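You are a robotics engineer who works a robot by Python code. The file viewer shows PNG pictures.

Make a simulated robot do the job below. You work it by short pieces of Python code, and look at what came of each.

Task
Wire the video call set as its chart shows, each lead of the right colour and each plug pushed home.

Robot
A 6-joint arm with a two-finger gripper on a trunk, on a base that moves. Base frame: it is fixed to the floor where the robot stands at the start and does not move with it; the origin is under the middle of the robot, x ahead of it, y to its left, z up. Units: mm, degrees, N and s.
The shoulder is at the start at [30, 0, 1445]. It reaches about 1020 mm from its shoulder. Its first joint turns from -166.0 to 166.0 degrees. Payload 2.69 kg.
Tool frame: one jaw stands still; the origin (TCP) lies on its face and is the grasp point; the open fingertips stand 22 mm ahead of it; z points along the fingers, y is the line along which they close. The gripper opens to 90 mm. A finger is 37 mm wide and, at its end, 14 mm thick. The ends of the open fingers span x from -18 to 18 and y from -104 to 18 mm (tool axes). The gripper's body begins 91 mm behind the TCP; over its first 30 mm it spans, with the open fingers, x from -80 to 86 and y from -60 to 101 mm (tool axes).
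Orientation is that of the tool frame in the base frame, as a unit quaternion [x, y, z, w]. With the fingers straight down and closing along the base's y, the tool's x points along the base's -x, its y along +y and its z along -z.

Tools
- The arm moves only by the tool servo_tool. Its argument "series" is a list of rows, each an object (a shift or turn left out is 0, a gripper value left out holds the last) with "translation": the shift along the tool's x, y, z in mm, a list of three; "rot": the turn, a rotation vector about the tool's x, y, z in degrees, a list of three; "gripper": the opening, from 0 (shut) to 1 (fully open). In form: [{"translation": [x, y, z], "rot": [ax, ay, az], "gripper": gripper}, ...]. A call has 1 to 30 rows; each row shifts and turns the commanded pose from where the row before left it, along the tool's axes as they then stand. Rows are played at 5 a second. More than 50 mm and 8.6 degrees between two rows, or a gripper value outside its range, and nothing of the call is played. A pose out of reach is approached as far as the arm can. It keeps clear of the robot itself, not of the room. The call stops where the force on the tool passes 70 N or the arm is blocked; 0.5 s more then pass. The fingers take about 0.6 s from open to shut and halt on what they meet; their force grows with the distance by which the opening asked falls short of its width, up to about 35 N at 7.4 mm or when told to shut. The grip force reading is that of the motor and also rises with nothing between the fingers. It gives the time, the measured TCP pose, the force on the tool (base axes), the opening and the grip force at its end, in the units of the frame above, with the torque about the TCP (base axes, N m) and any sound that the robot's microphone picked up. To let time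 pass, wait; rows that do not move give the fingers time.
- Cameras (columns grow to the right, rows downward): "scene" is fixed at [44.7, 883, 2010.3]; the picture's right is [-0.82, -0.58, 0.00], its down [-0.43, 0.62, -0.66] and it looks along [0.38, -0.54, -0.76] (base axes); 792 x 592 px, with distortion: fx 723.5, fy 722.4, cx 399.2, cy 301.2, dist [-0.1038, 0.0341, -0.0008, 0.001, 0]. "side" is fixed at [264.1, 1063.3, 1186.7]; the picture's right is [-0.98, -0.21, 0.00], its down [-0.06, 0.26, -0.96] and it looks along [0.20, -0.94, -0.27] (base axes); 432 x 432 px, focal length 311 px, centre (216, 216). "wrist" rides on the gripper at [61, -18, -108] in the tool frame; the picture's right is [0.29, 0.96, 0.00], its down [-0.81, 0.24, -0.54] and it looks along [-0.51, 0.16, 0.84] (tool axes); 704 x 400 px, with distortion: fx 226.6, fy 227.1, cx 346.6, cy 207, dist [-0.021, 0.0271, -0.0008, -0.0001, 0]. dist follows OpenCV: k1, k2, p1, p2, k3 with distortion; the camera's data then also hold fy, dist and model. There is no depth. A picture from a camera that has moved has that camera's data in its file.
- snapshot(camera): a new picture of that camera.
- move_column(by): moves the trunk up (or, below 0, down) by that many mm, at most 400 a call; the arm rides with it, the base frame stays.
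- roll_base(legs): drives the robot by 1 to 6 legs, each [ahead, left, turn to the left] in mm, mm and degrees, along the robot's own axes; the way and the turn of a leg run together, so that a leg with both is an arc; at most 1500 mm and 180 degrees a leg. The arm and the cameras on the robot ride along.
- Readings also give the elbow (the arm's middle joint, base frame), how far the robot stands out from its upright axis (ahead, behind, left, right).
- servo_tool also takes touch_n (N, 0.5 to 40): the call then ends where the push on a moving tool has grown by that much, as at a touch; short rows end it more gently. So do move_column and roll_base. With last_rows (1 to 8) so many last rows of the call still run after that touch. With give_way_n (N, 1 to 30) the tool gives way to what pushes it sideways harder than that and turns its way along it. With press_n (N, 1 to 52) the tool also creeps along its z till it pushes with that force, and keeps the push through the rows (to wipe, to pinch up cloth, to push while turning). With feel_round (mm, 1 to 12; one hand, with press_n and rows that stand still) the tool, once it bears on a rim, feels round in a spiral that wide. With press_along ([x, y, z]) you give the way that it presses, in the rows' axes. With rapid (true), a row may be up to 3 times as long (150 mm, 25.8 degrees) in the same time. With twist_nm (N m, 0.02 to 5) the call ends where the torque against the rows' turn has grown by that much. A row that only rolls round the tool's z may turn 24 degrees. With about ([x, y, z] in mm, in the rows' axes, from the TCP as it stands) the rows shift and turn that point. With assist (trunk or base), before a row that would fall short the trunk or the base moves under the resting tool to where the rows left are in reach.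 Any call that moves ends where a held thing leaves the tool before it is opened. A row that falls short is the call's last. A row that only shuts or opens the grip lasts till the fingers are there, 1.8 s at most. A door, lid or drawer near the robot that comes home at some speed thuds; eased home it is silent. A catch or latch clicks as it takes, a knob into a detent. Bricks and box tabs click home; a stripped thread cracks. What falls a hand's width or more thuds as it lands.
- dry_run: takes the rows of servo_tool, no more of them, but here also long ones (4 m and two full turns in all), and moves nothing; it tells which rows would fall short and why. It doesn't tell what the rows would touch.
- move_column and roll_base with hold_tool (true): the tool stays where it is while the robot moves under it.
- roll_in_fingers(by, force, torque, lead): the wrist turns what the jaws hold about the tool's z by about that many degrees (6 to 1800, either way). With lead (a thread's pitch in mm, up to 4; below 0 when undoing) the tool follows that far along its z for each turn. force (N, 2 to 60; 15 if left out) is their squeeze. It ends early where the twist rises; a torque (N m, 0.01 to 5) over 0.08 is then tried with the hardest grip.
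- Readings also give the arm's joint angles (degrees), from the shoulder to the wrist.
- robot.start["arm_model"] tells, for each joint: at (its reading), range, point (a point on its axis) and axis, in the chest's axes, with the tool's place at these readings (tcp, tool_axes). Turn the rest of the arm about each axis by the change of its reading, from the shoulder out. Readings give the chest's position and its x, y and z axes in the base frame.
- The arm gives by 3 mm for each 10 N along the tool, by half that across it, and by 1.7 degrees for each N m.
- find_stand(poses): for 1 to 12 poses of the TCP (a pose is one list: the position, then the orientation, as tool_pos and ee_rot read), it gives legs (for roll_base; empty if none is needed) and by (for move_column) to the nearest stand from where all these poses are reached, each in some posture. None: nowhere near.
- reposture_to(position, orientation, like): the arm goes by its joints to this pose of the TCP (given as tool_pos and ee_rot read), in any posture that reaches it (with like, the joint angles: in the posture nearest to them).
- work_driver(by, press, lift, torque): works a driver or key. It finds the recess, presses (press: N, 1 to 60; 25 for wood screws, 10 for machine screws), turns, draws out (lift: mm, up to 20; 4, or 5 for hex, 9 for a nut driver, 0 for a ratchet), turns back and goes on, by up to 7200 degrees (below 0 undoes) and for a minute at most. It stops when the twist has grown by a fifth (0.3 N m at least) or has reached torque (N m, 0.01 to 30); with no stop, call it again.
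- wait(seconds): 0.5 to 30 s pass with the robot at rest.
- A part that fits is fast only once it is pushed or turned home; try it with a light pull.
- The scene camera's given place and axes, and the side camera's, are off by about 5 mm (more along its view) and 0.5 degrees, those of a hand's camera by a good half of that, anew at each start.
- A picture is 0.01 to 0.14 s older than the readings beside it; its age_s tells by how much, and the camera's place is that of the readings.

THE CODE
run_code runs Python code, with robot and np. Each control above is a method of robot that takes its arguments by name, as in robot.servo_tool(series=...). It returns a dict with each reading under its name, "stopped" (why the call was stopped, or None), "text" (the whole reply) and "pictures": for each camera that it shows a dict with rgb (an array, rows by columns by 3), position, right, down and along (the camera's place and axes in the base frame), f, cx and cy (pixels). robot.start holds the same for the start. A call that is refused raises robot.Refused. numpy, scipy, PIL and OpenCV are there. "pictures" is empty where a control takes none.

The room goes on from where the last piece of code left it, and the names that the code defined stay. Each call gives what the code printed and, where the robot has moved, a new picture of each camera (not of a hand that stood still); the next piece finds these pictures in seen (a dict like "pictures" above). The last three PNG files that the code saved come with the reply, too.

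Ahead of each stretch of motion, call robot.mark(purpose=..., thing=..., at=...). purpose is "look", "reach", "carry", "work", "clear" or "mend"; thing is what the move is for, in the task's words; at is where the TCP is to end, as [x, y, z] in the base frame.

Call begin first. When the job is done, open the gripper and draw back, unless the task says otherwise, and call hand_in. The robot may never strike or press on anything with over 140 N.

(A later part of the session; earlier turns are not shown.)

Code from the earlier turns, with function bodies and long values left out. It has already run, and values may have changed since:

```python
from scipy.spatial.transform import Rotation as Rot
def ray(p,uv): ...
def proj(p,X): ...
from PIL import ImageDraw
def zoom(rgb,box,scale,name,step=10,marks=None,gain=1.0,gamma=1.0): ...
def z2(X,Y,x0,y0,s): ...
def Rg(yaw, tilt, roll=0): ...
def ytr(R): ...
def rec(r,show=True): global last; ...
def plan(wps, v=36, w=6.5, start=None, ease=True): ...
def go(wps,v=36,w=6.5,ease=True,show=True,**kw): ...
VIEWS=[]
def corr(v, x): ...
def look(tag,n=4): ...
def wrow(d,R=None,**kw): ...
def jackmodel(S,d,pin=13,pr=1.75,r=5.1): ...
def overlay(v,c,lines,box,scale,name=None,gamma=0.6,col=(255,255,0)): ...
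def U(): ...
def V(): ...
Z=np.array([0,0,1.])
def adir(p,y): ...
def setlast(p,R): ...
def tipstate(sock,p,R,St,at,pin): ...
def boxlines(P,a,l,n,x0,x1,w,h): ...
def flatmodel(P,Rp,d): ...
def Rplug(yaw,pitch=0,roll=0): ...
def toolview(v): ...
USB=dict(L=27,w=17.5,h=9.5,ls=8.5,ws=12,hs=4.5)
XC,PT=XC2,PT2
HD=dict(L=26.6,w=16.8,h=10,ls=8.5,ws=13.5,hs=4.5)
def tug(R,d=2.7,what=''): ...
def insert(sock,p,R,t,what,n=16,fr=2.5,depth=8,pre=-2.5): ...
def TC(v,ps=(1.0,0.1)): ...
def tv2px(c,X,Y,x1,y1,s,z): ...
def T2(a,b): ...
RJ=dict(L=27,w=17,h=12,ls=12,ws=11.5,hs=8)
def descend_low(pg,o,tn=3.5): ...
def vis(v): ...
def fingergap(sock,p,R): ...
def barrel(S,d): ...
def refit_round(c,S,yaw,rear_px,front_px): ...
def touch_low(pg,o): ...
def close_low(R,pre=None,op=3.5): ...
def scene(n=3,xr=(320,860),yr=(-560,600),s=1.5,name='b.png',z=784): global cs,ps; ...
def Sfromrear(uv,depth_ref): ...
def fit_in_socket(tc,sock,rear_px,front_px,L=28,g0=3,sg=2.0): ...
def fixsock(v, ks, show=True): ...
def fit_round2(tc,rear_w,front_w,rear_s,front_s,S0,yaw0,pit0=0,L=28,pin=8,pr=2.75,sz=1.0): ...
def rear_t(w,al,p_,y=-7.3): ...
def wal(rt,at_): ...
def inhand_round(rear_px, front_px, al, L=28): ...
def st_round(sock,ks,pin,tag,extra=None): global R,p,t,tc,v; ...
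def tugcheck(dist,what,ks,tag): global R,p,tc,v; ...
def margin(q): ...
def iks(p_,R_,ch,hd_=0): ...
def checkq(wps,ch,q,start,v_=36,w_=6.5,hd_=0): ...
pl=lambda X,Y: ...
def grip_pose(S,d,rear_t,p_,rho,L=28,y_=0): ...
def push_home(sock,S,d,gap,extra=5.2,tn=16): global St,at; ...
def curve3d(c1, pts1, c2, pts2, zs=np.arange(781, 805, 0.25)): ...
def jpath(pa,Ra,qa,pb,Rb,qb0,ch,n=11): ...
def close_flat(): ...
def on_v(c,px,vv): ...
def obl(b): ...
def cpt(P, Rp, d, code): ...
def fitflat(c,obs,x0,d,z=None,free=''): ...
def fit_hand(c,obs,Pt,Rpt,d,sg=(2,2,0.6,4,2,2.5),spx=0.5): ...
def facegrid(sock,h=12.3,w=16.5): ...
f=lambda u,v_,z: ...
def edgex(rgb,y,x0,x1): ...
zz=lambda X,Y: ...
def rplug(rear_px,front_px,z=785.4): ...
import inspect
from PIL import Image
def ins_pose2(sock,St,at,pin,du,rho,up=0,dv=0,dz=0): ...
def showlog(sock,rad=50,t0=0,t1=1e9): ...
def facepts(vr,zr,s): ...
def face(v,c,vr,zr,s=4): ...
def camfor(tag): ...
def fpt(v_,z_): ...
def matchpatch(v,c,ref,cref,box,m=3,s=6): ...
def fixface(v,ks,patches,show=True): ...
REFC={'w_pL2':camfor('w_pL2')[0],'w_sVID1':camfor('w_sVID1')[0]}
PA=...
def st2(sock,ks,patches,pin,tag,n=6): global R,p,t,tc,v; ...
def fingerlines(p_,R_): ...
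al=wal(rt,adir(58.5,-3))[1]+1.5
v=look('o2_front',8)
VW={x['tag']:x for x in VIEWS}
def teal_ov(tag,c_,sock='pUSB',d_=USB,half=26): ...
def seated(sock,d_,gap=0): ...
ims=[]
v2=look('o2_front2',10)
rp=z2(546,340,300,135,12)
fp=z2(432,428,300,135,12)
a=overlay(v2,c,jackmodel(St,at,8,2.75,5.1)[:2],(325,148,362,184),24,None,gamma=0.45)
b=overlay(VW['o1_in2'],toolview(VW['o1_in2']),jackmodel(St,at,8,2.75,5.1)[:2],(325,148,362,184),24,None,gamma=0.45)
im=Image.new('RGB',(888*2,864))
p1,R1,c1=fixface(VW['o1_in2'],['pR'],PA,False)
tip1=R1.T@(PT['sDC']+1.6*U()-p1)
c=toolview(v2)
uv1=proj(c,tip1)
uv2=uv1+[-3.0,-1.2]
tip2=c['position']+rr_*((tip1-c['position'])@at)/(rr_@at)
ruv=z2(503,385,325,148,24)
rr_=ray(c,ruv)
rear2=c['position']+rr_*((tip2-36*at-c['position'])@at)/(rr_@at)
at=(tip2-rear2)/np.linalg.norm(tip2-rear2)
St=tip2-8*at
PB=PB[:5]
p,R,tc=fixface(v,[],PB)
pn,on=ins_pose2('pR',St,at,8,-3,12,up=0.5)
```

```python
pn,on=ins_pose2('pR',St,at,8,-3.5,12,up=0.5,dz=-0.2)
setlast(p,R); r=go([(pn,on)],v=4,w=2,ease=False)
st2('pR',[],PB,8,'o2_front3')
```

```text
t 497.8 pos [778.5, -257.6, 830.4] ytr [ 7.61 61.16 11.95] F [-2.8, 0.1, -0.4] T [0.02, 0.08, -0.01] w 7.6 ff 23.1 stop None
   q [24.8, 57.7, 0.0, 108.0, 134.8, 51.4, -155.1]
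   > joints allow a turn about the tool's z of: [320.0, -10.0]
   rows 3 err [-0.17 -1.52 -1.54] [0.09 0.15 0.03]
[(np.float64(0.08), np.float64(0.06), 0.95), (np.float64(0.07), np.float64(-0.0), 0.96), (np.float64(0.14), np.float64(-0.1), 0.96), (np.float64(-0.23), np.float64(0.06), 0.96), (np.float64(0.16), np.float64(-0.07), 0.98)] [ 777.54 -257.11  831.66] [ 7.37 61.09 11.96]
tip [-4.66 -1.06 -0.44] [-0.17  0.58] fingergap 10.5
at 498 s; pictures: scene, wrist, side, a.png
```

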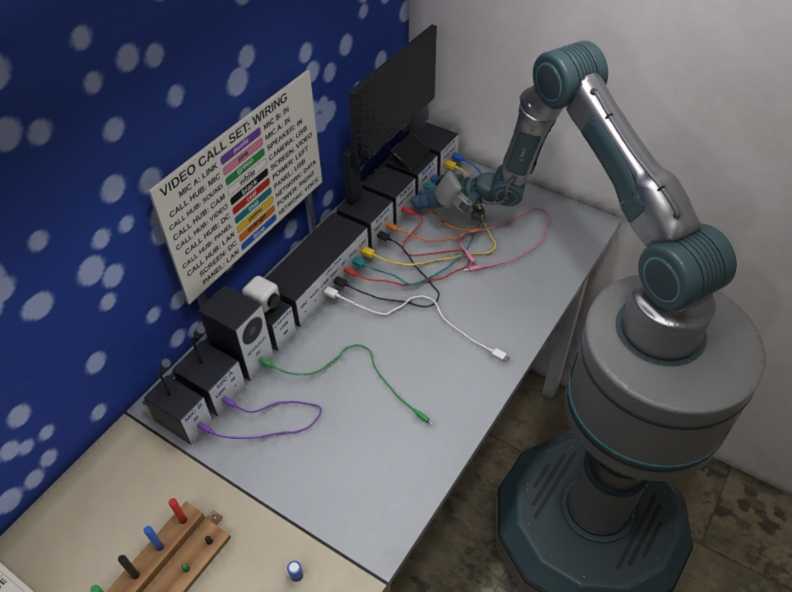

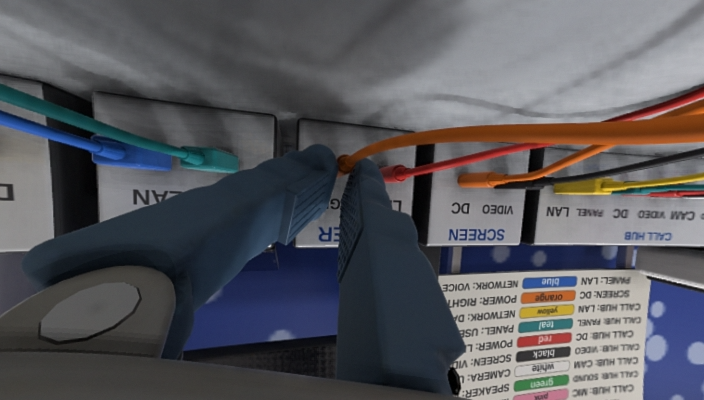

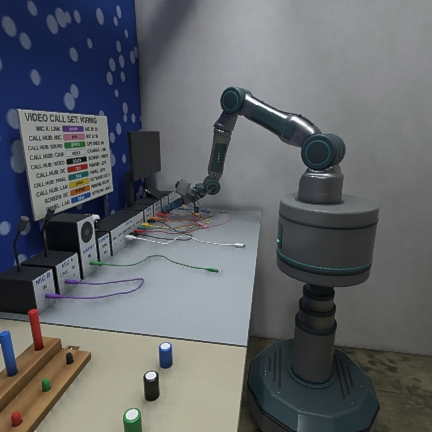

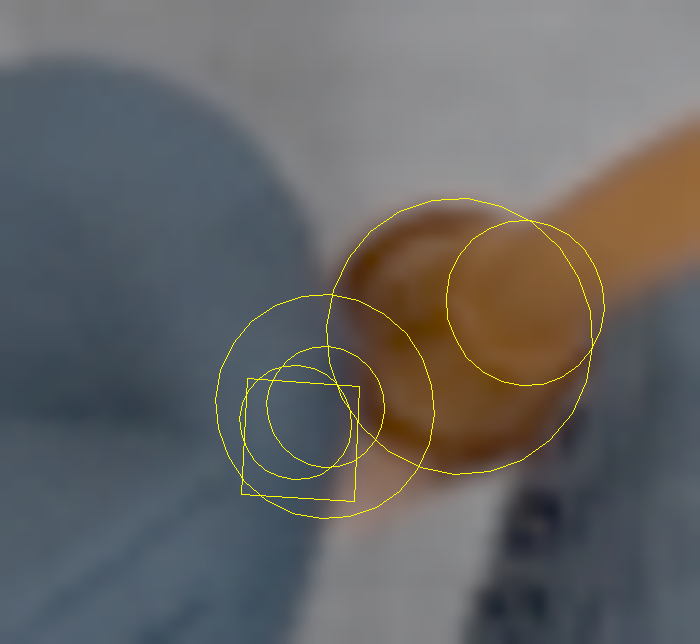

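```python
robot.mark(purpose='work',thing='orange plug into POWER: RIGHT',at=(p+9*U()).tolist())
rows=[wrow(1.2*U()+0.8*V()+0.3*Z,R)]+[wrow(1.5*U(),R)]*6
r=rec(robot.servo_tool(series=rows,touch_n=6))
st2('pR',[],PB,8,'o2_in1')
```

```text
t 499.4 pos [780.9, -254.3, 831.8] ytr [ 7.23 60.87 12.04] F [-0.6, -2.1, -1.1] T [-0.03, 0.04, -0.06] w 7.6 ff 22.0 stop stopped in row 5: the force on the tool changed by as much as was asked; the commanded pose now lies on the row's line, as far along as the tool got
   q [24.4, 57.5, 0.0, 107.9, 135.2, 50.7, -154.8]
   > joints allow a turn about the tool's z of: [320.0, -10.0]
   > stopped in row 5: the force on the tool changed by as much as was asked; the commanded pose now lies on the row's line, as far along as the tool got
[(np.float64(0.04), np.float64(0.01), 0.95), (np.float64(0.04), np.float64(-0.06), 0.95), (np.float64(0.16), np.float64(-0.06), 0.97), (np.float64(-0.18), np.float64(0.07), 0.96), (np.float64(0.14), np.float64(-0.04), 0.99)] [ 780.27 -255.49  832.24] [ 7.06 60.76 12.08]
tip [-1.98  0.33 -0.06] [-0.41  0.24] fingergap 7.7
at 499 s; pictures: scene, wrist, side, a.png
```

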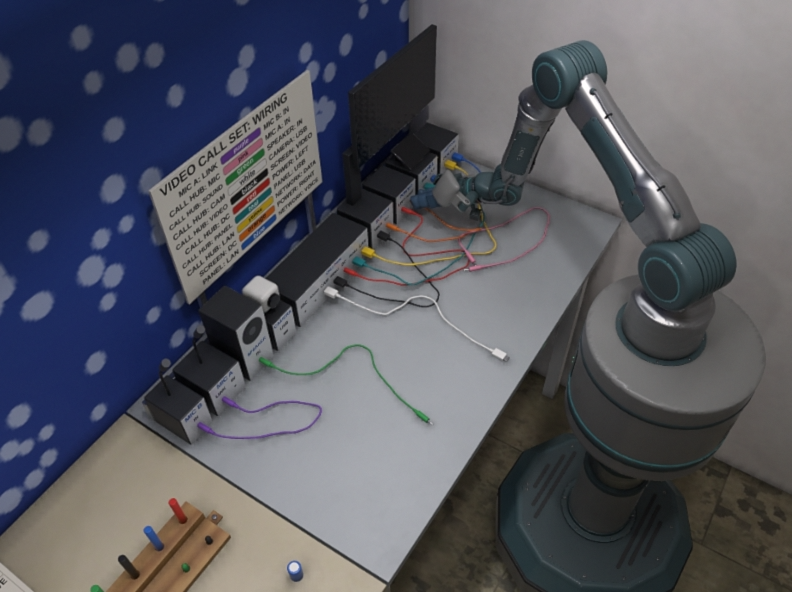

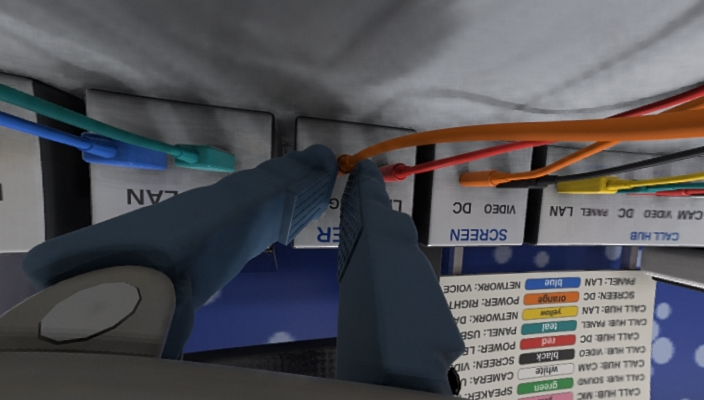

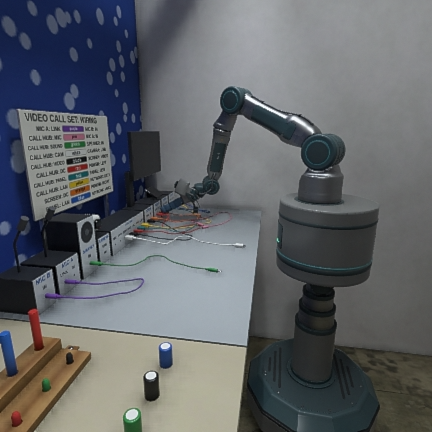

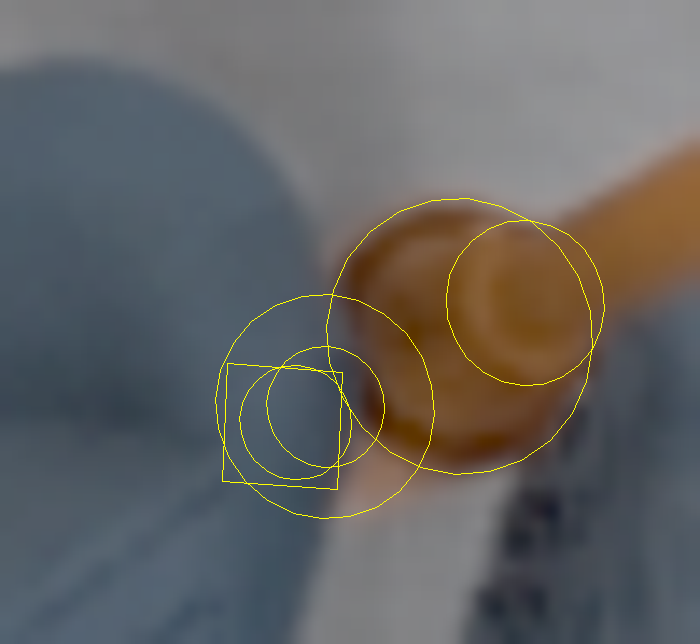

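```python
tipw=PT['pR']+1.6*U()+0.15*V()+0.1*Z
rr_=ray(tc,ruv); rearw=tc['position']+rr_*((tipw-36*U()-tc['position'])@U())/(rr_@U())
d=(tipw-rearw)/np.linalg.norm(tipw-rearw); print(np.degrees([np.arcsin(d@V()),np.arcsin(d[2])]))
at=R.T@d; St=R.T@(tipw-8*d-p); print(St,wal(St-28*at,at))
Q_=Rot.from_rotvec(np.cross(d,U())).as_matrix(); Rn=Q_@R; pn=tipw+Q_@(p-tipw)+0.5*U()-0.6*V()-0.2*Z
setlast(p,R); rows,Q=plan([(pn,ytr(Rn))],v=3,w=2.5,ease=False)
rows+=[wrow(1.3*U()+0.05*Z,Rn)]*5
r=rec(robot.servo_tool(series=rows,touch_n=14))
st2('pR',[],PB,8,'o2_in2')
```

```text
[-1.94  1.23]
[ 0.51 -9.07 32.25] (np.float64(17.44), np.float64(-0.71), np.float64(58.2))
t 501.1 pos [784.3, -254.9, 833.6] ytr [ 9.22 59.6  12.13] F [-9.9, 0.5, 0.4] T [0.06, 0.17, 0.06] w 7.6 ff 21.7 stop None
   q [24.8, 57.5, 0.0, 106.0, 130.5, 48.8, -151.8]
   > joints allow a turn about the tool's z of: [320.0, -20.0]
[(np.float64(0.03), np.float64(0.05), 0.95), (np.float64(0.01), np.float64(-0.05), 0.95), (np.float64(0.18), np.float64(-0.05), 0.96), (np.float64(-0.13), np.float64(0.04), 0.96), (np.float64(0.1), np.float64(-0.04), 0.99)] [ 783.21 -255.96  833.22] [ 9.02 59.52 12.18]
tip [4.24 0.95 0.32] [0.28 0.01] fingergap 4.8
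at 501 s; pictures: scene, wrist, side, a.png
```

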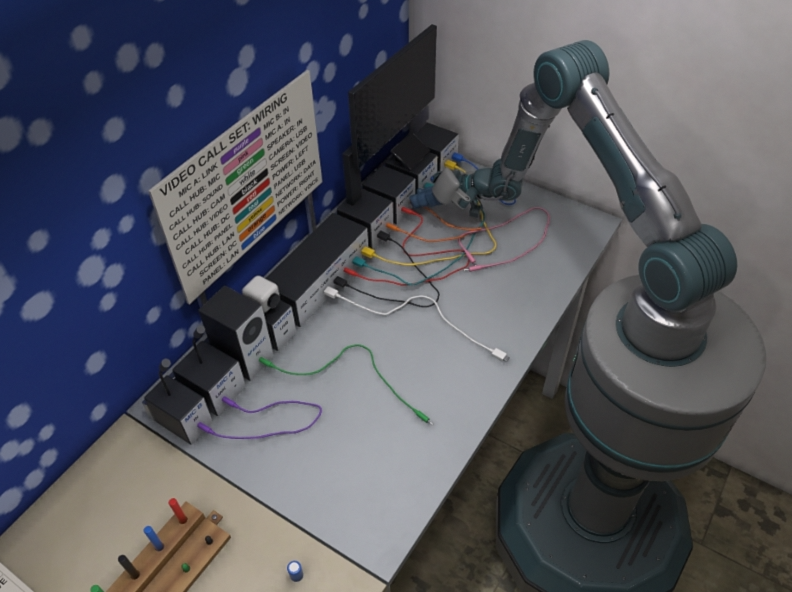

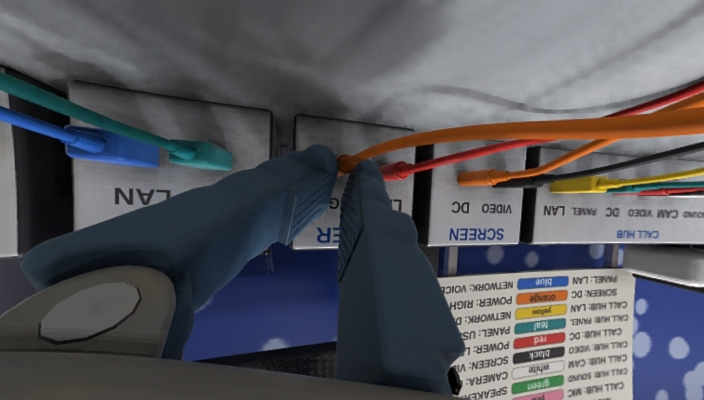

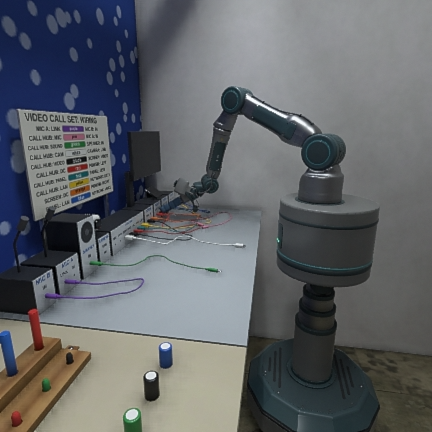

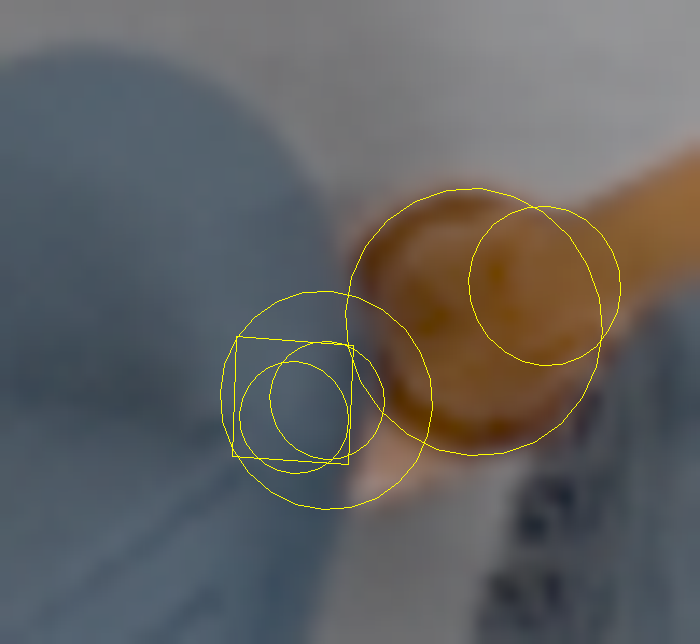

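```python
rows=[wrow(1.0*U()-0.6*V()-0.15*Z,R)]+[wrow(1.1*U(),R)]*4
r=rec(robot.servo_tool(series=rows,touch_n=8))
st2('pR',[],PB,8,'o2_in3')
```

```text
t 502.9 pos [785.9, -255.8, 833.2] ytr [ 9.37 59.62 12.17] F [-2.5, -1.1, -1.4] T [-0.01, 0.07, -0.01] w 7.6 ff 21.6 stop stopped in row 5: the force on the tool changed by as much as was asked; the commanded pose now lies on the row's line, as far along as the tool got
   q [24.9, 57.6, 0.0, 105.9, 130.4, 48.8, -151.7]
   > joints allow a turn about the tool's z of: [320.0, -20.0]
   > heard: snap
   > stopped in row 5: the force on the tool changed by as much as was asked; the commanded pose now lies on the row's line, as far along as the tool got
[(np.float64(0.03), np.float64(0.04), 0.95), (np.float64(0.06), np.float64(-0.03), 0.95), (np.float64(0.17), np.float64(-0.05), 0.97), (np.float64(-0.15), np.float64(0.03), 0.96), (np.float64(0.1), np.float64(-0.03), 0.99)] [ 785.21 -256.75  833.06] [ 9.11 59.66 12.13]
tip [6.26 0.11 0.25] [0.34 0.16] fingergap 2.8
at 503 s; pictures: scene, wrist, side, a.png
```

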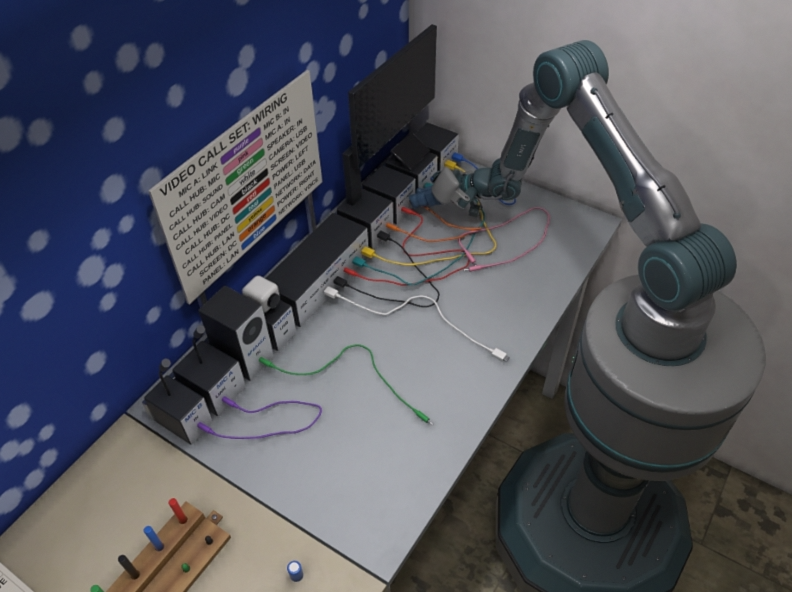

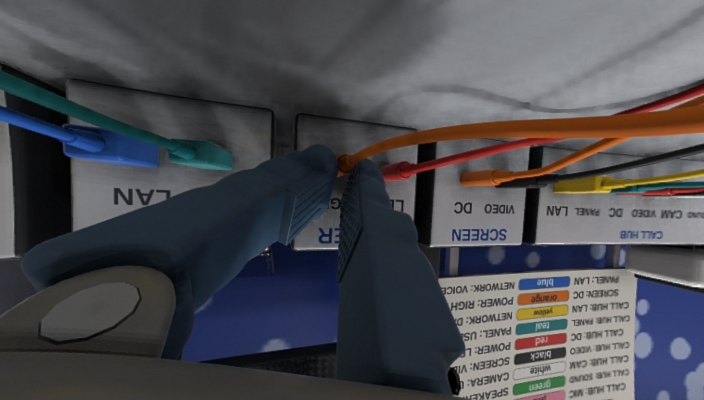

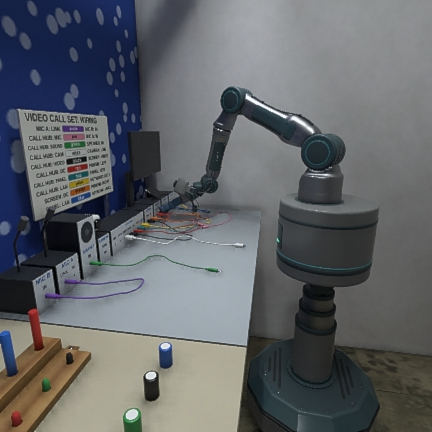

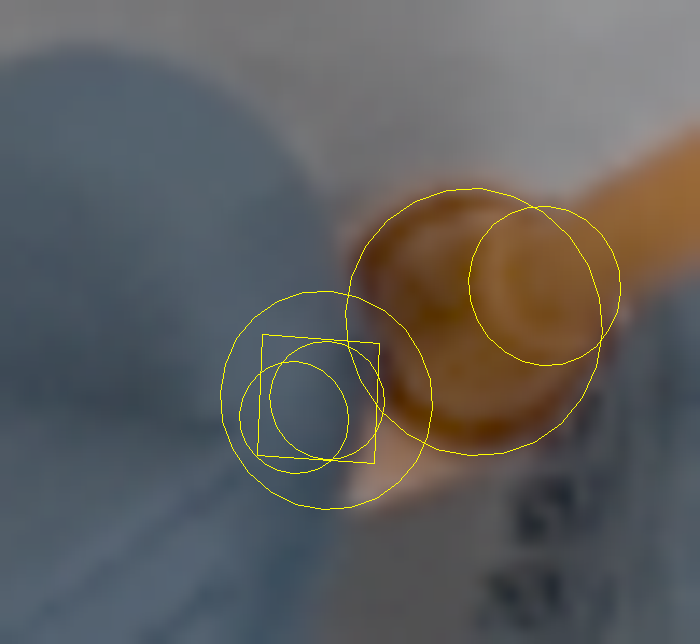

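```python
p_home=p.copy(); r=tug(R,2.3,'orange plug in POWER: RIGHT')
v=look('o2_tug',10); p,R,tc=fixface(v,[],PB); setlast(p,R); print('hand moved by',round((p-p_home)@U(),2),r['mean force'])
KIND={'micB':'j','link':'j','micA':'j','spk':'j','cam':USB,'hMIC':'j','hSND':'j','hCAM':USB,'hVID':HD,'hDC':'b','hPAN':USB,'hLAN':RJ,'sVID':HD,'sDC':'b','pL':'b','pR':'b','pUSB':USB,'pLAN':RJ,'DATA':RJ,'VOICE':RJ}
def seatlines(sock):
    k=KIND[sock]
    if isinstance(k,dict): return boxlines(PT[sock]-k['L']*U(),U(),V(),Z,0,k['L'],k['w'],k['h'])
    return jackmodel(PT[sock],U(),8,2.75,5.1)[:2]
def seatsheet(items,name,W=620,H=460,cols=3):
    VW_={x['tag']:x for x in VIEWS}; ims=[]
    for v_,c_,sock in items:
        L=seatlines(sock); uv=proj(c_,np.vstack([np.array(l) for l in L])); lo=uv.min(0)-7; hi=uv.max(0)+7
        s=min(W/(hi[0]-lo[0]),H/(hi[1]-lo[1])); s=int(min(s,18)); cx,cy=(lo+hi)/2; box=(int(cx-W/2/s),int(cy-H/2/s),int(cx-W/2/s)+W//s,int(cy-H/2/s)+H//s)
        a=overlay(v_,c_,L,box,s,None,gamma=0.6); ImageDraw.Draw(a).text((4,4),'%s %s %s x%d'%(sock,v_['tag'],box[:2],s),fill=(255,255,255)); ims.append(a)
    im=Image.new('RGB',(W*cols,H*((len(ims)+cols-1)//cols)))
    for i,a in enumerate(ims): im.paste(a,(W*(i%cols),H*(i//cols)))
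    im.save(name)
VW={x['tag']:x for x in VIEWS}
c1=REFC['o1_front']; cV=camfor('VOICE6')[0] or corr(VW['VOICE6'],XC)
seatsheet([(v,tc,'pLAN'),(v,tc,'pUSB'),(v,tc,'sDC'),(VW['o1_front'],c1,'pL'),(VW['o1_front'],c1,'hLAN'),(VW['VOICE6'],cV,'DATA')],'a.png')
cy=corr(VW['ylan_rel'],XC); p_,R_,cy=fixsock(VW['ylan_rel'],['hMIC','hSND'],False)
seatsheet([(VW['ylan_rel'],cy,k) for k in ('hLAN','hDC','hVID','hCAM','spk')]+[(VW['hLAN1'],camfor('hLAN1')[0],'hPAN')],'b.png')
```

```text
t 503.9 pos [786.3, -255.9, 834.7] ytr [ 9.42 60.03 12.14] F [4.5, 1.0, -2.0] T [0.04, -0.05, 0.02] w 7.6 ff 22.6 stop None
   q [25.0, 57.5, 0.0, 106.1, 130.6, 49.4, -152.1]
   > mean force: [3.89, 0.6, -1.27]
   > joints allow a turn about the tool's z of: [320.0, -20.0]
[(np.float64(0.03), np.float64(0.0), 0.96), (np.float64(0.06), np.float64(-0.07), 0.96), (np.float64(0.16), np.float64(-0.08), 0.97), (np.float64(-0.16), np.float64(0.06), 0.96), (np.float64(0.1), np.float64(-0.01), 0.99)] [ 785.01 -256.86  833.72] [ 9.2  60.02 12.1 ]
hand moved by -0.21 [3.89, 0.6, -1.27]
at 504 s; pictures: scene, wrist, side, a.png, b.png
```

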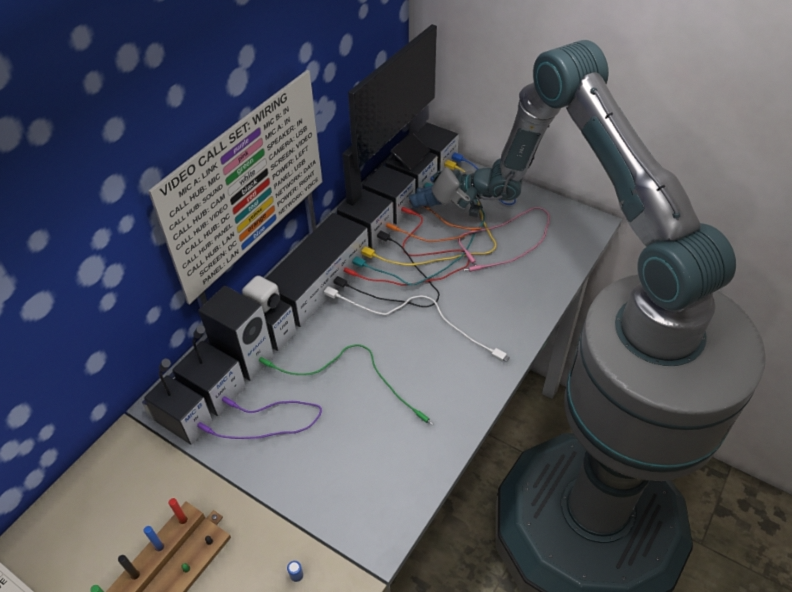

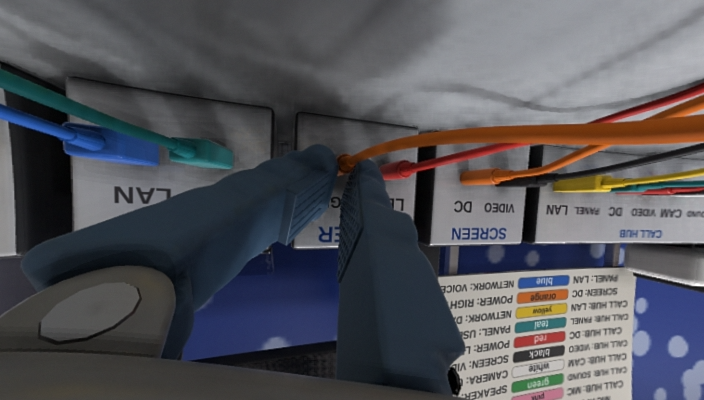

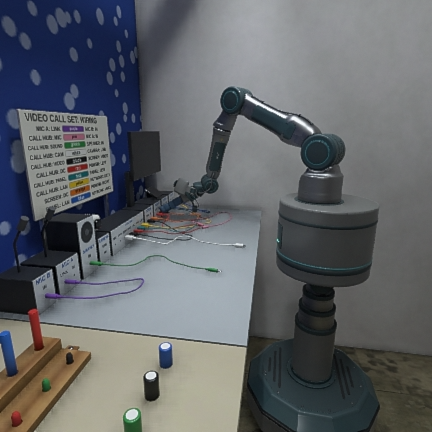

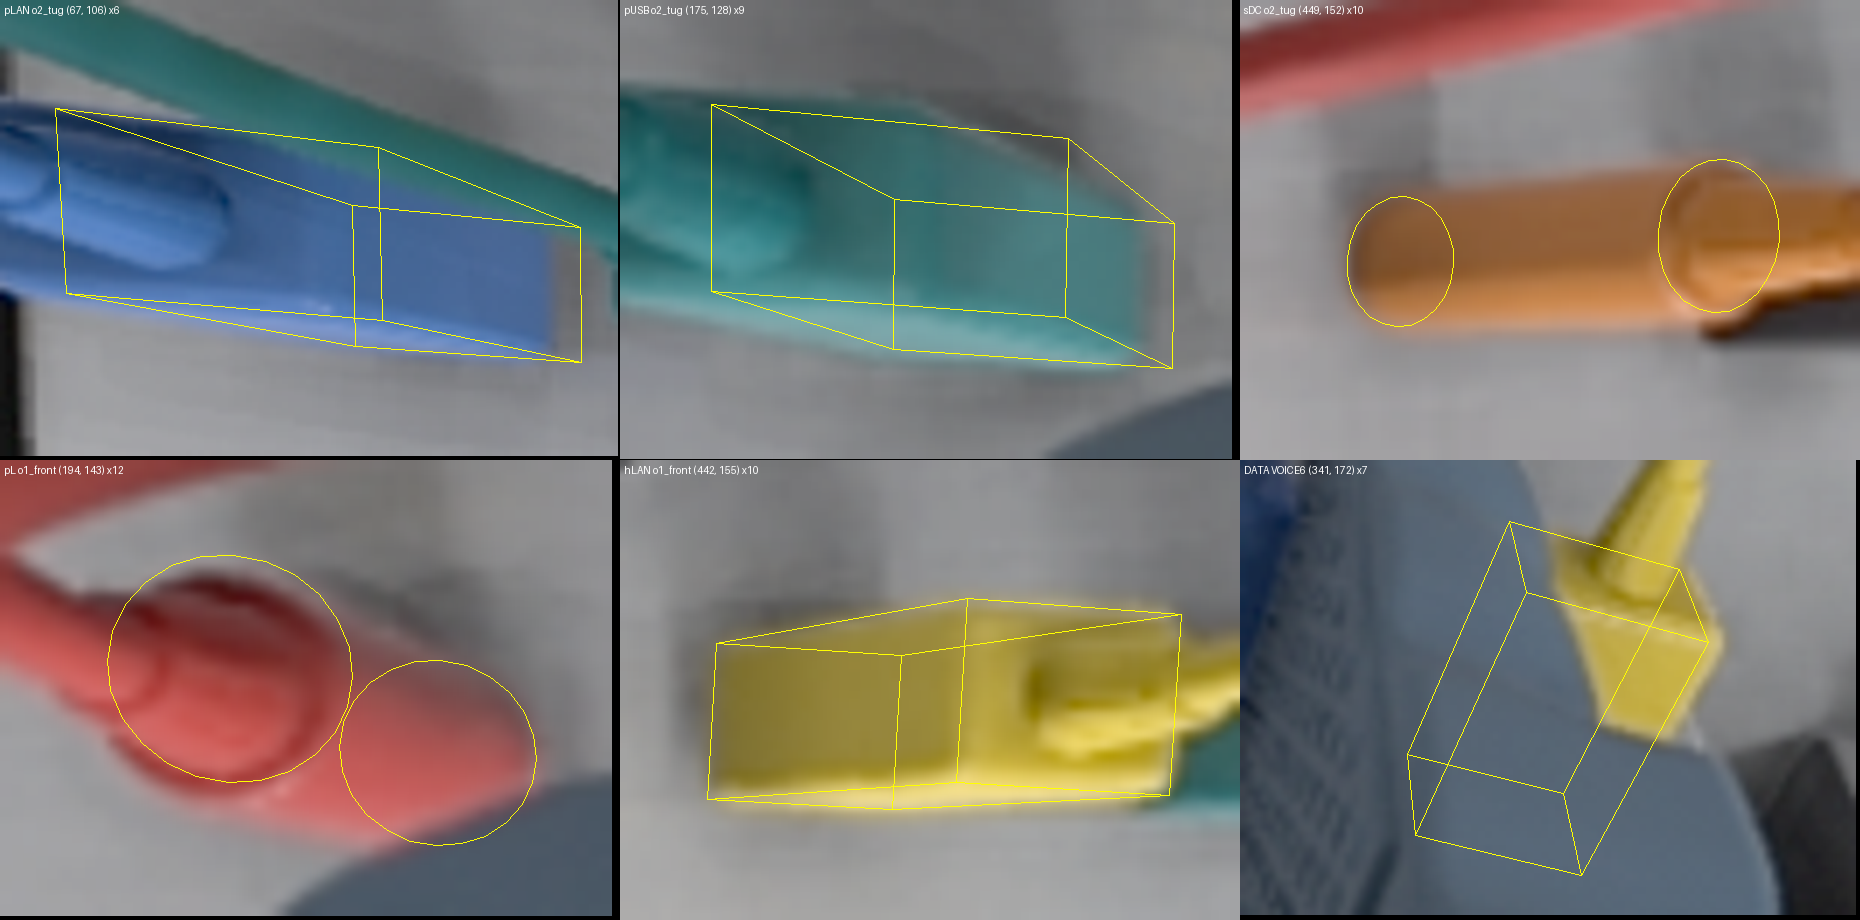

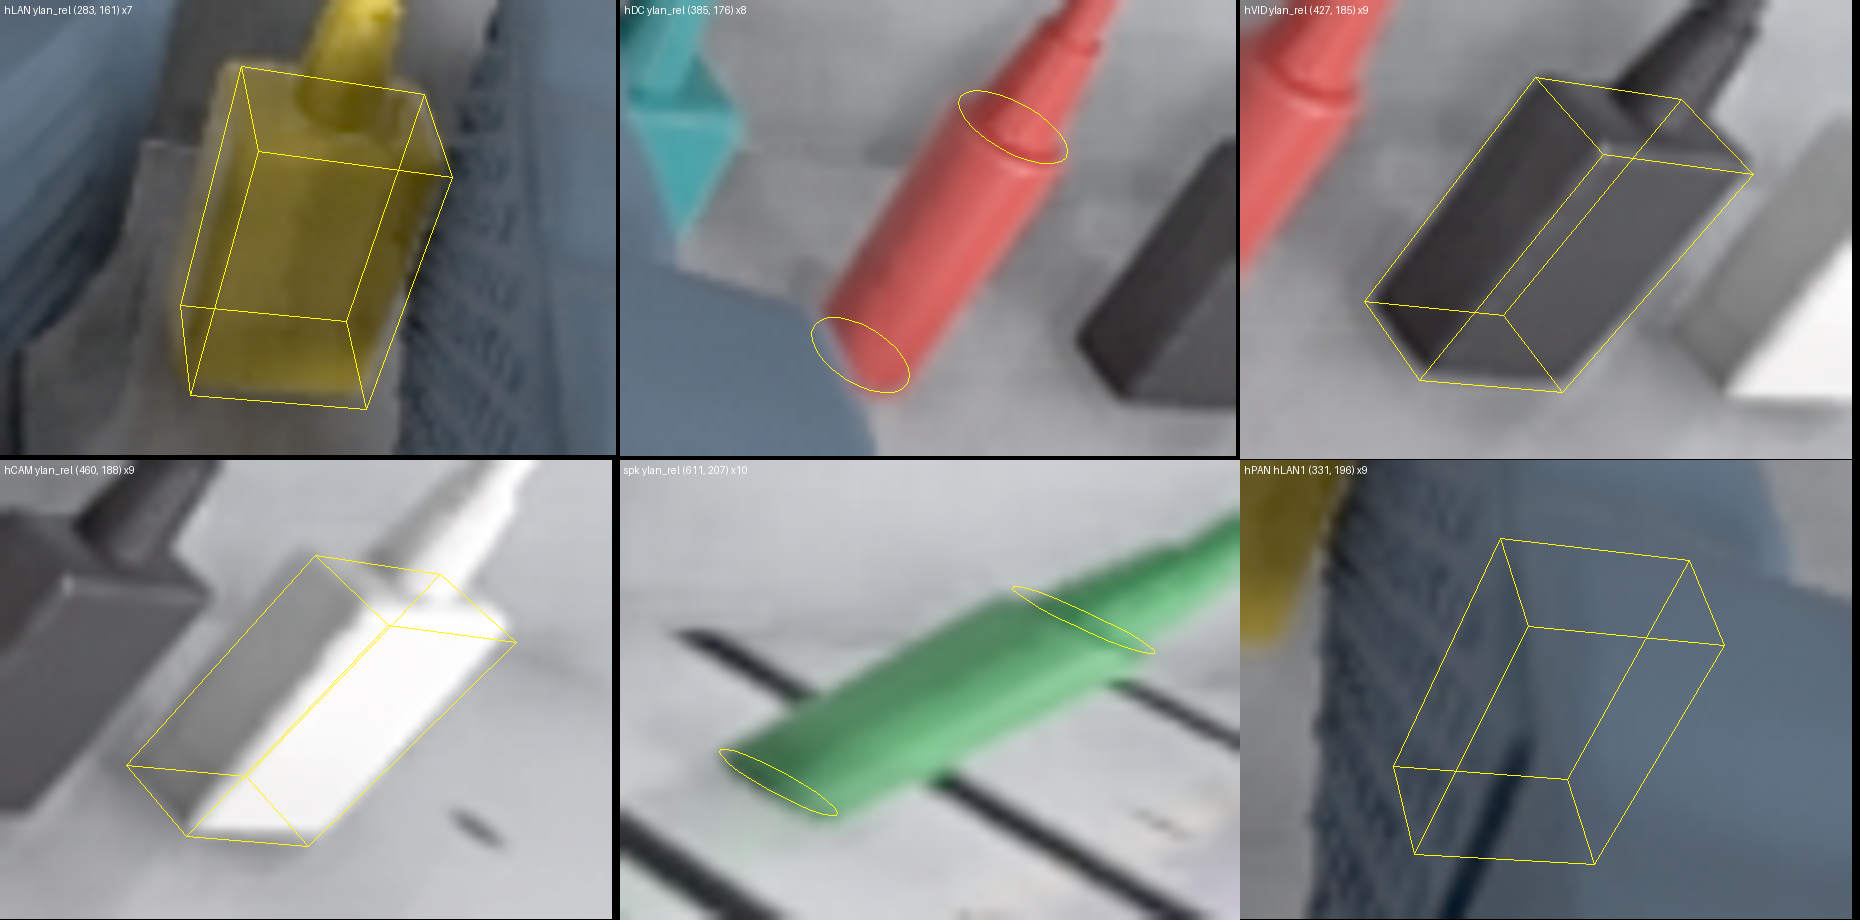

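```python
PB2=PB[:4]+[('pLAN1',(-401,-414,831,843))]
p_,R_,c_=fixface(v,[],PB2)
cV1=camfor('VOICE1')[0]; cV3=camfor('VOICE3')[0] or corr(VW['VOICE3'],XC); cP=camfor('pLAN7')[0] or corr(VW['pLAN7'],XC); cP8=camfor('pLAN8')[0] or corr(VW['pLAN8'],XC)
p2_,R2_,c2_=fixface(VW['o2_front'],[],PB2)
seatsheet([(v,c_,'pLAN'),(v,c_,'pUSB'),(VW['o2_front'],c2_,'pLAN'),(VW['VOICE1'],cV1,'pLAN'),(VW['VOICE3'],cV3,'pLAN'),(VW['pLAN8'],cP8,'pLAN')],'a.png')
zoom(v['rgb'],(0,60,280,230),6,'b.png')
```

```text
[(np.float64(-0.08), np.float64(0.07), 0.95), (np.float64(-0.06), np.float64(-0.07), 0.95), (np.float64(0.0), np.float64(0.0), 0.97), (np.float64(0.09), np.float64(-0.01), 0.96), (np.float64(-0.09), np.float64(-0.0), 0.98)] [ 786.22 -256.49  833.89] [ 9.5  60.02 12.06]
[(np.float64(-0.09), np.float64(0.06), 0.95), (np.float64(-0.05), np.float64(-0.07), 0.96), (np.float64(0.0), np.float64(0.04), 0.97), (np.float64(0.11), np.float64(0.05), 0.96), (np.float64(-0.1), np.float64(-0.13), 0.79)] [ 771.13 -257.82  832.03] [ 6.68 58.69 11.98]
at 504 s; pictures: a.png, b.png
```

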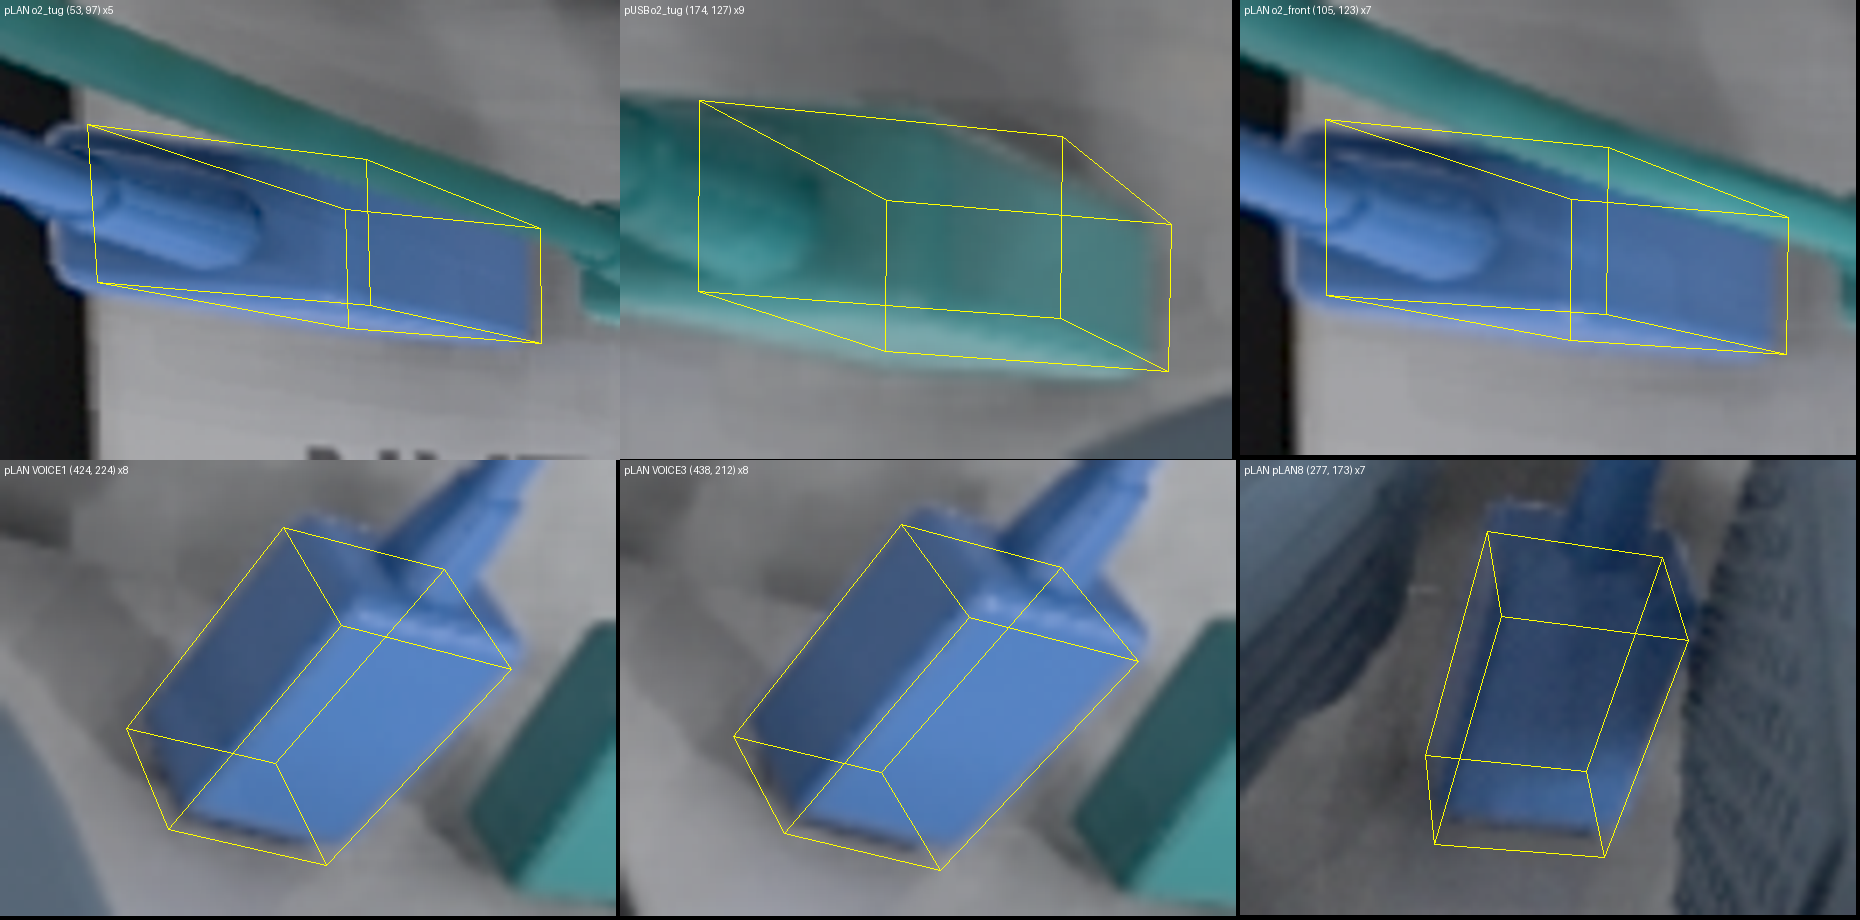

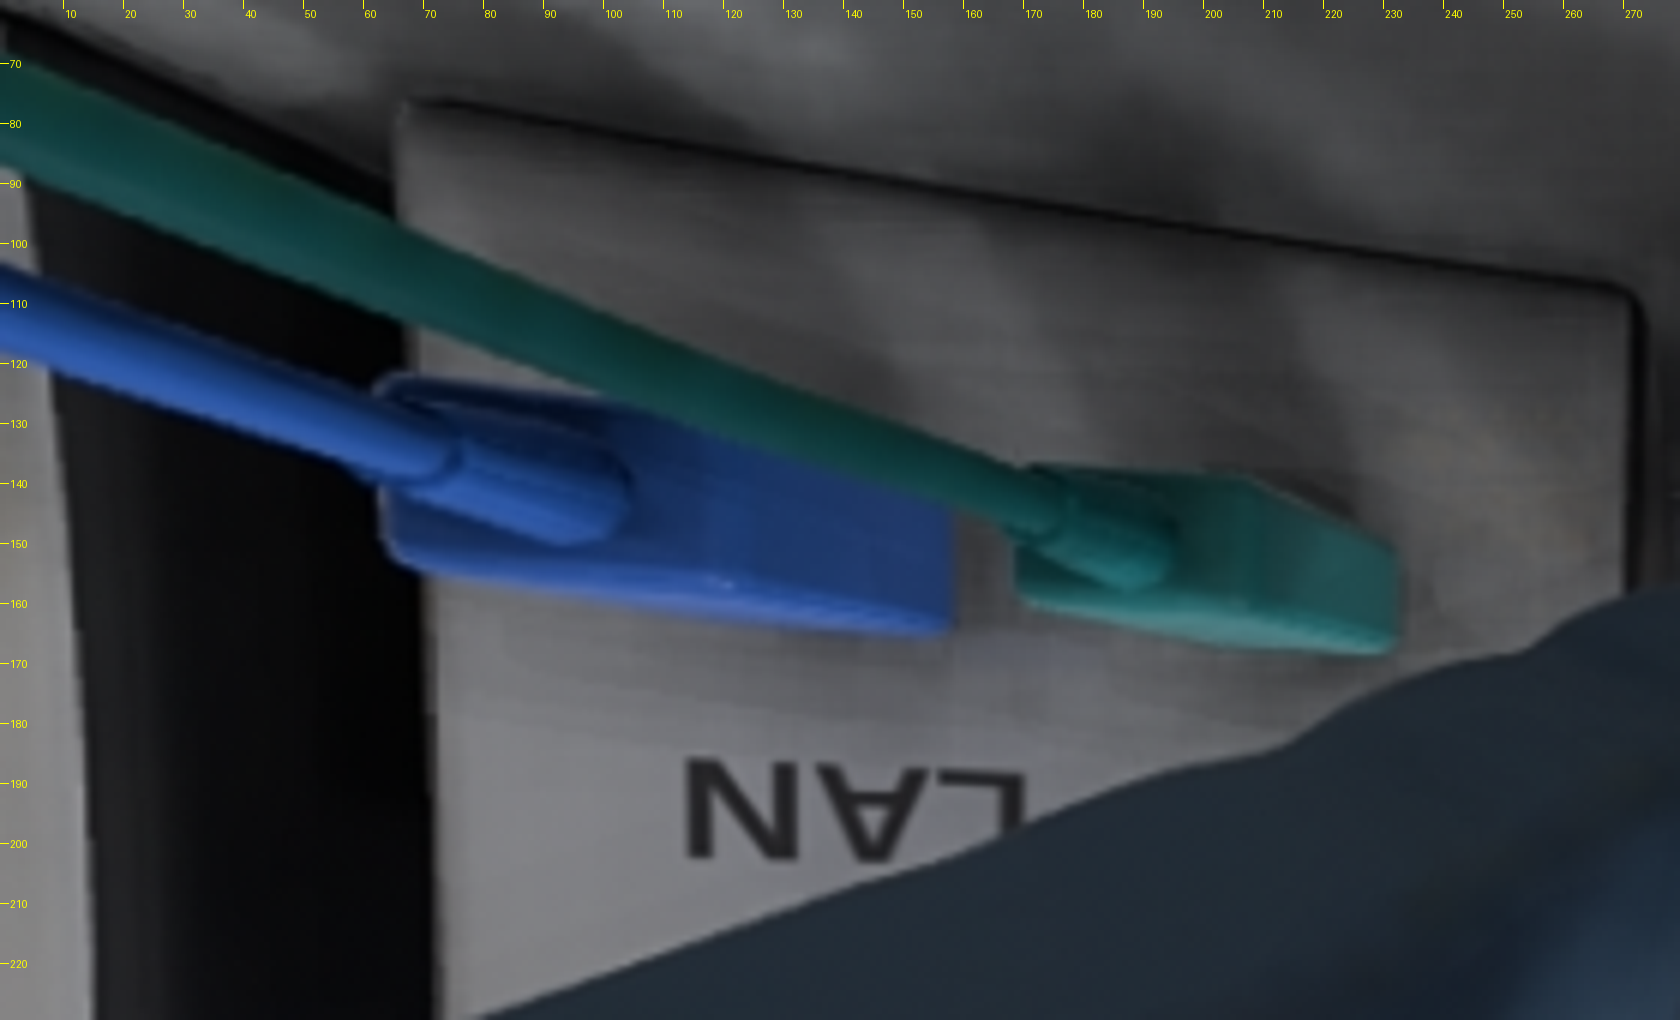

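```python
for s_ in ('pUSB','pLAN','DATA','VOICE','hPAN','hLAN'): print(s_); showlog(s_,60)
def anycam(tag):
    c_,ks_=camfor(tag); print(tag,ks_); return c_ if c_ is not None else corr(VW[tag],XC)
seatsheet([(VW[t_],anycam(t_),'pLAN') for t_ in ('pLAN4','pLAN5','pLAN6','pLAN7','pLAN8','VOICE2')],'a.png')
seatsheet([(VW[t_],anycam(t_),'DATA') for t_ in ('DATA3','DATA4','VOICE1')]+[(VW[t_],anycam(t_),'VOICE') for t_ in ('VOICE5','VOICE6','VOICE7')],'b.png')
```

```text
pUSB
330.6 [-38.5   6.2  16.4] [ 2.2  9.6 16. ] [-0.7  0.4  0. ] None 15.8 34.8  []
331.3 [-32.2   7.7  16.2] [ 2.4  9.6 16. ] [-0.7  0.2  1.3] None 15.8 34.9  []
335.1 [-22.3   7.8  18.4] [ 0.7  6.8 16. ] [-4.   1.   2.5] [-7.81, -0.39, 1.29] 15.8 34.4 stopped in row 10: it sank and ['snap']
336.1 [-23.1   7.1  18.3] [ 0.6  7.3 16. ] [ 6.3  0.  -0.3] [5.61, -0.56, 0.63] 15.8 34.6  []
337.2 [-23.6   8.1  18.4] [ 0.6  7.1 16.1] [ 0.2 -0.6  0.4] None 24.8 0.1  []
pLAN
377.8 [-55.5   6.1  16.4] [ 4.6  6.7 13.8] [-0.9 -0.2  0. ] None 16.8 35.2  []
378.6 [-46.5   9.2  14.9] [ 4.6  6.7 13.8] [-1.1  0.4 -0.1] None 16.8 34.8  []
382.2 [-33.5   6.7  16.9] [ 4.1  5.2 14.2] [-4.9 -0.6  2.1] [-6.83, -0.22, 1.21] 16.3 35.0 stopped in row 10: it sank and []
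383.1 [-33.3   7.1  17. ] [ 3.9  4.7 14.3] [-14.8  -0.9   2. ] None 16.3 34.7  []
384.1 [-32.3   7.   16.9] [ 3.9  4.5 14.4] [-20.4  -0.1   3.5] None 16.3 35.0  ['snap']
385.2 [-32.4   7.2  16.5] [ 4.1  5.1 14.3] [ 0.1 -2.5 -1.9] [-1.55, -2.44, -0.86] 16.7 35.0  []
386.3 [-33.1   6.8  16.7] [ 4.   5.4 14.2] [ 3.  -3.4 -0.4] [2.96, -3.62, -0.43] 16.7 35.3  []
387.4 [-36.2   7.4  17.4] [ 4.1  5.3 14.3] [-1.1 -0.6  1.4] None 24.9 0.0  []
DATA
348.1 [-45.2   9.9  16.5] [2.9 9.8 4.8] [-0.6  0.3  0.5] None 16.0 35.5  []
349.0 [-38.    8.3  15.3] [2.9 9.8 4.8] [-0.2  0.8 -0.7] None 16.0 35.0  []
353.2 [-23.3   9.9  17.7] [1.6 7.1 6.2] [-4.9  1.8  2.3] [-7.29, 0.76, 1.67] 16.0 35.1 stopped in row 10: it sank and ['snap']
354.2 [-23.3  10.1  17.1] [1.6 7.5 6.2] [ 5.8 -0.1  0.8] [4.84, -0.2, 0.8] 16.0 34.8  []
355.1 [-24.   11.5  17.8] [1.6 6.8 6. ] [-0.7  1.5  1. ] None 25.2 0.0  []
VOICE
409.2 [-36.6  10.3  14.7] [2.6 2.5 0.5] [ 0.7 -0.3  0.1] None 16.8 19.9  []
411.0 [-31.3   8.9  14.9] [2.7 2.6 0.5] [ 0.9  1.6 -1.5] None 16.8 20.2 stopped in row 7: the force on []
413.2 [-26.2  10.   14.7] [2.6 2.3 0.6] [-3.8  2.1 -0.1] None 16.8 20.6 stopped in row 7: the force on []
414.8 [-21.9   9.6  15. ] [2.3 2.  0.9] [-17.6   2.3  -0.1] None 16.8 20.1  ['snap']
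415.8 [-21.8   9.9  14.7] [2.6 2.7 0.5] [ 7.1 -1.5 -4.6] [4.61, -0.74, -3.98] 16.8 20.8  []
416.8 [-22.8  10.7  14.9] [2.7 2.7 0.7] [-0.4  0.4 -0.7] [-0.28, 0.85, -0.51] 20.8 0.1  []
hPAN
427.7 [-44.4   6.7  16.3] [ 3.   7.7 16. ] [-0.1 -0.3  0.3] None 15.4 34.7  []
428.4 [-35.9   5.4  17.8] [ 3.2  7.6 16. ] [ 1.1 -0.2  0.4] None 15.4 34.5  []
432.1 [-24.1   5.6  19.6] [ 2.5  5.2 17.1] [-2.7  0.9  2. ] [-7.07, 0.33, 1.73] 15.4 34.6 stopped in row 10: it sank and ['snap']
433.2 [-24.2   5.4  19.9] [ 2.6  5.3 17. ] [ 3.1  1.4 -0.4] [2.68, 1.01, 0.49] 15.4 35.1  []
433.9 [-25.3   5.7  19.6] [ 2.7  5.3 17. ] [-0.8  1.2  1.2] None 25.2 0.0  []
hLAN
445.4 [-48.3   8.8  15.7] [ 3.6  8.7 13.4] [-0.5  0.1 -0.3] None 16.5 34.8  []
446.1 [-38.8   6.7  15.2] [ 3.8  8.8 13.5] [ 0.2  0.3 -0.8] None 16.5 35.4  []
449.9 [-24.9   7.2  16.6] [ 2.9  6.4 13.9] [-6.3  0.5  2.4] [-7.74, 0.24, 0.66] 16.5 34.9 stopped in row 10: it sank and ['snap']
451.1 [-24.6   7.3  16.6] [ 3.1  6.6 13.9] [3.  0.8 0.1] [3.16, 0.7, 0.25] 16.5 34.9  []
452.0 [-26.3   6.7  16.7] [ 3.   6.6 14. ] [0.4 2.1 0.7] None 24.6 0.1  []
pLAN4 ['sDC', 'hPAN']
pLAN5 ['sDC', 'hPAN']
pLAN6 ['sDC', 'hPAN']
pLAN7 ['sDC', 'hPAN']
pLAN8 []
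VOICE2 ['pR']
DATA3 ['pR', 'sDC']
DATA4 []
VOICE1 ['VOICE', 'pR']
VOICE5 ['pR']
VOICE6 ['pR']
VOICE7 []
at 504 s; pictures: a.png, b.png
```

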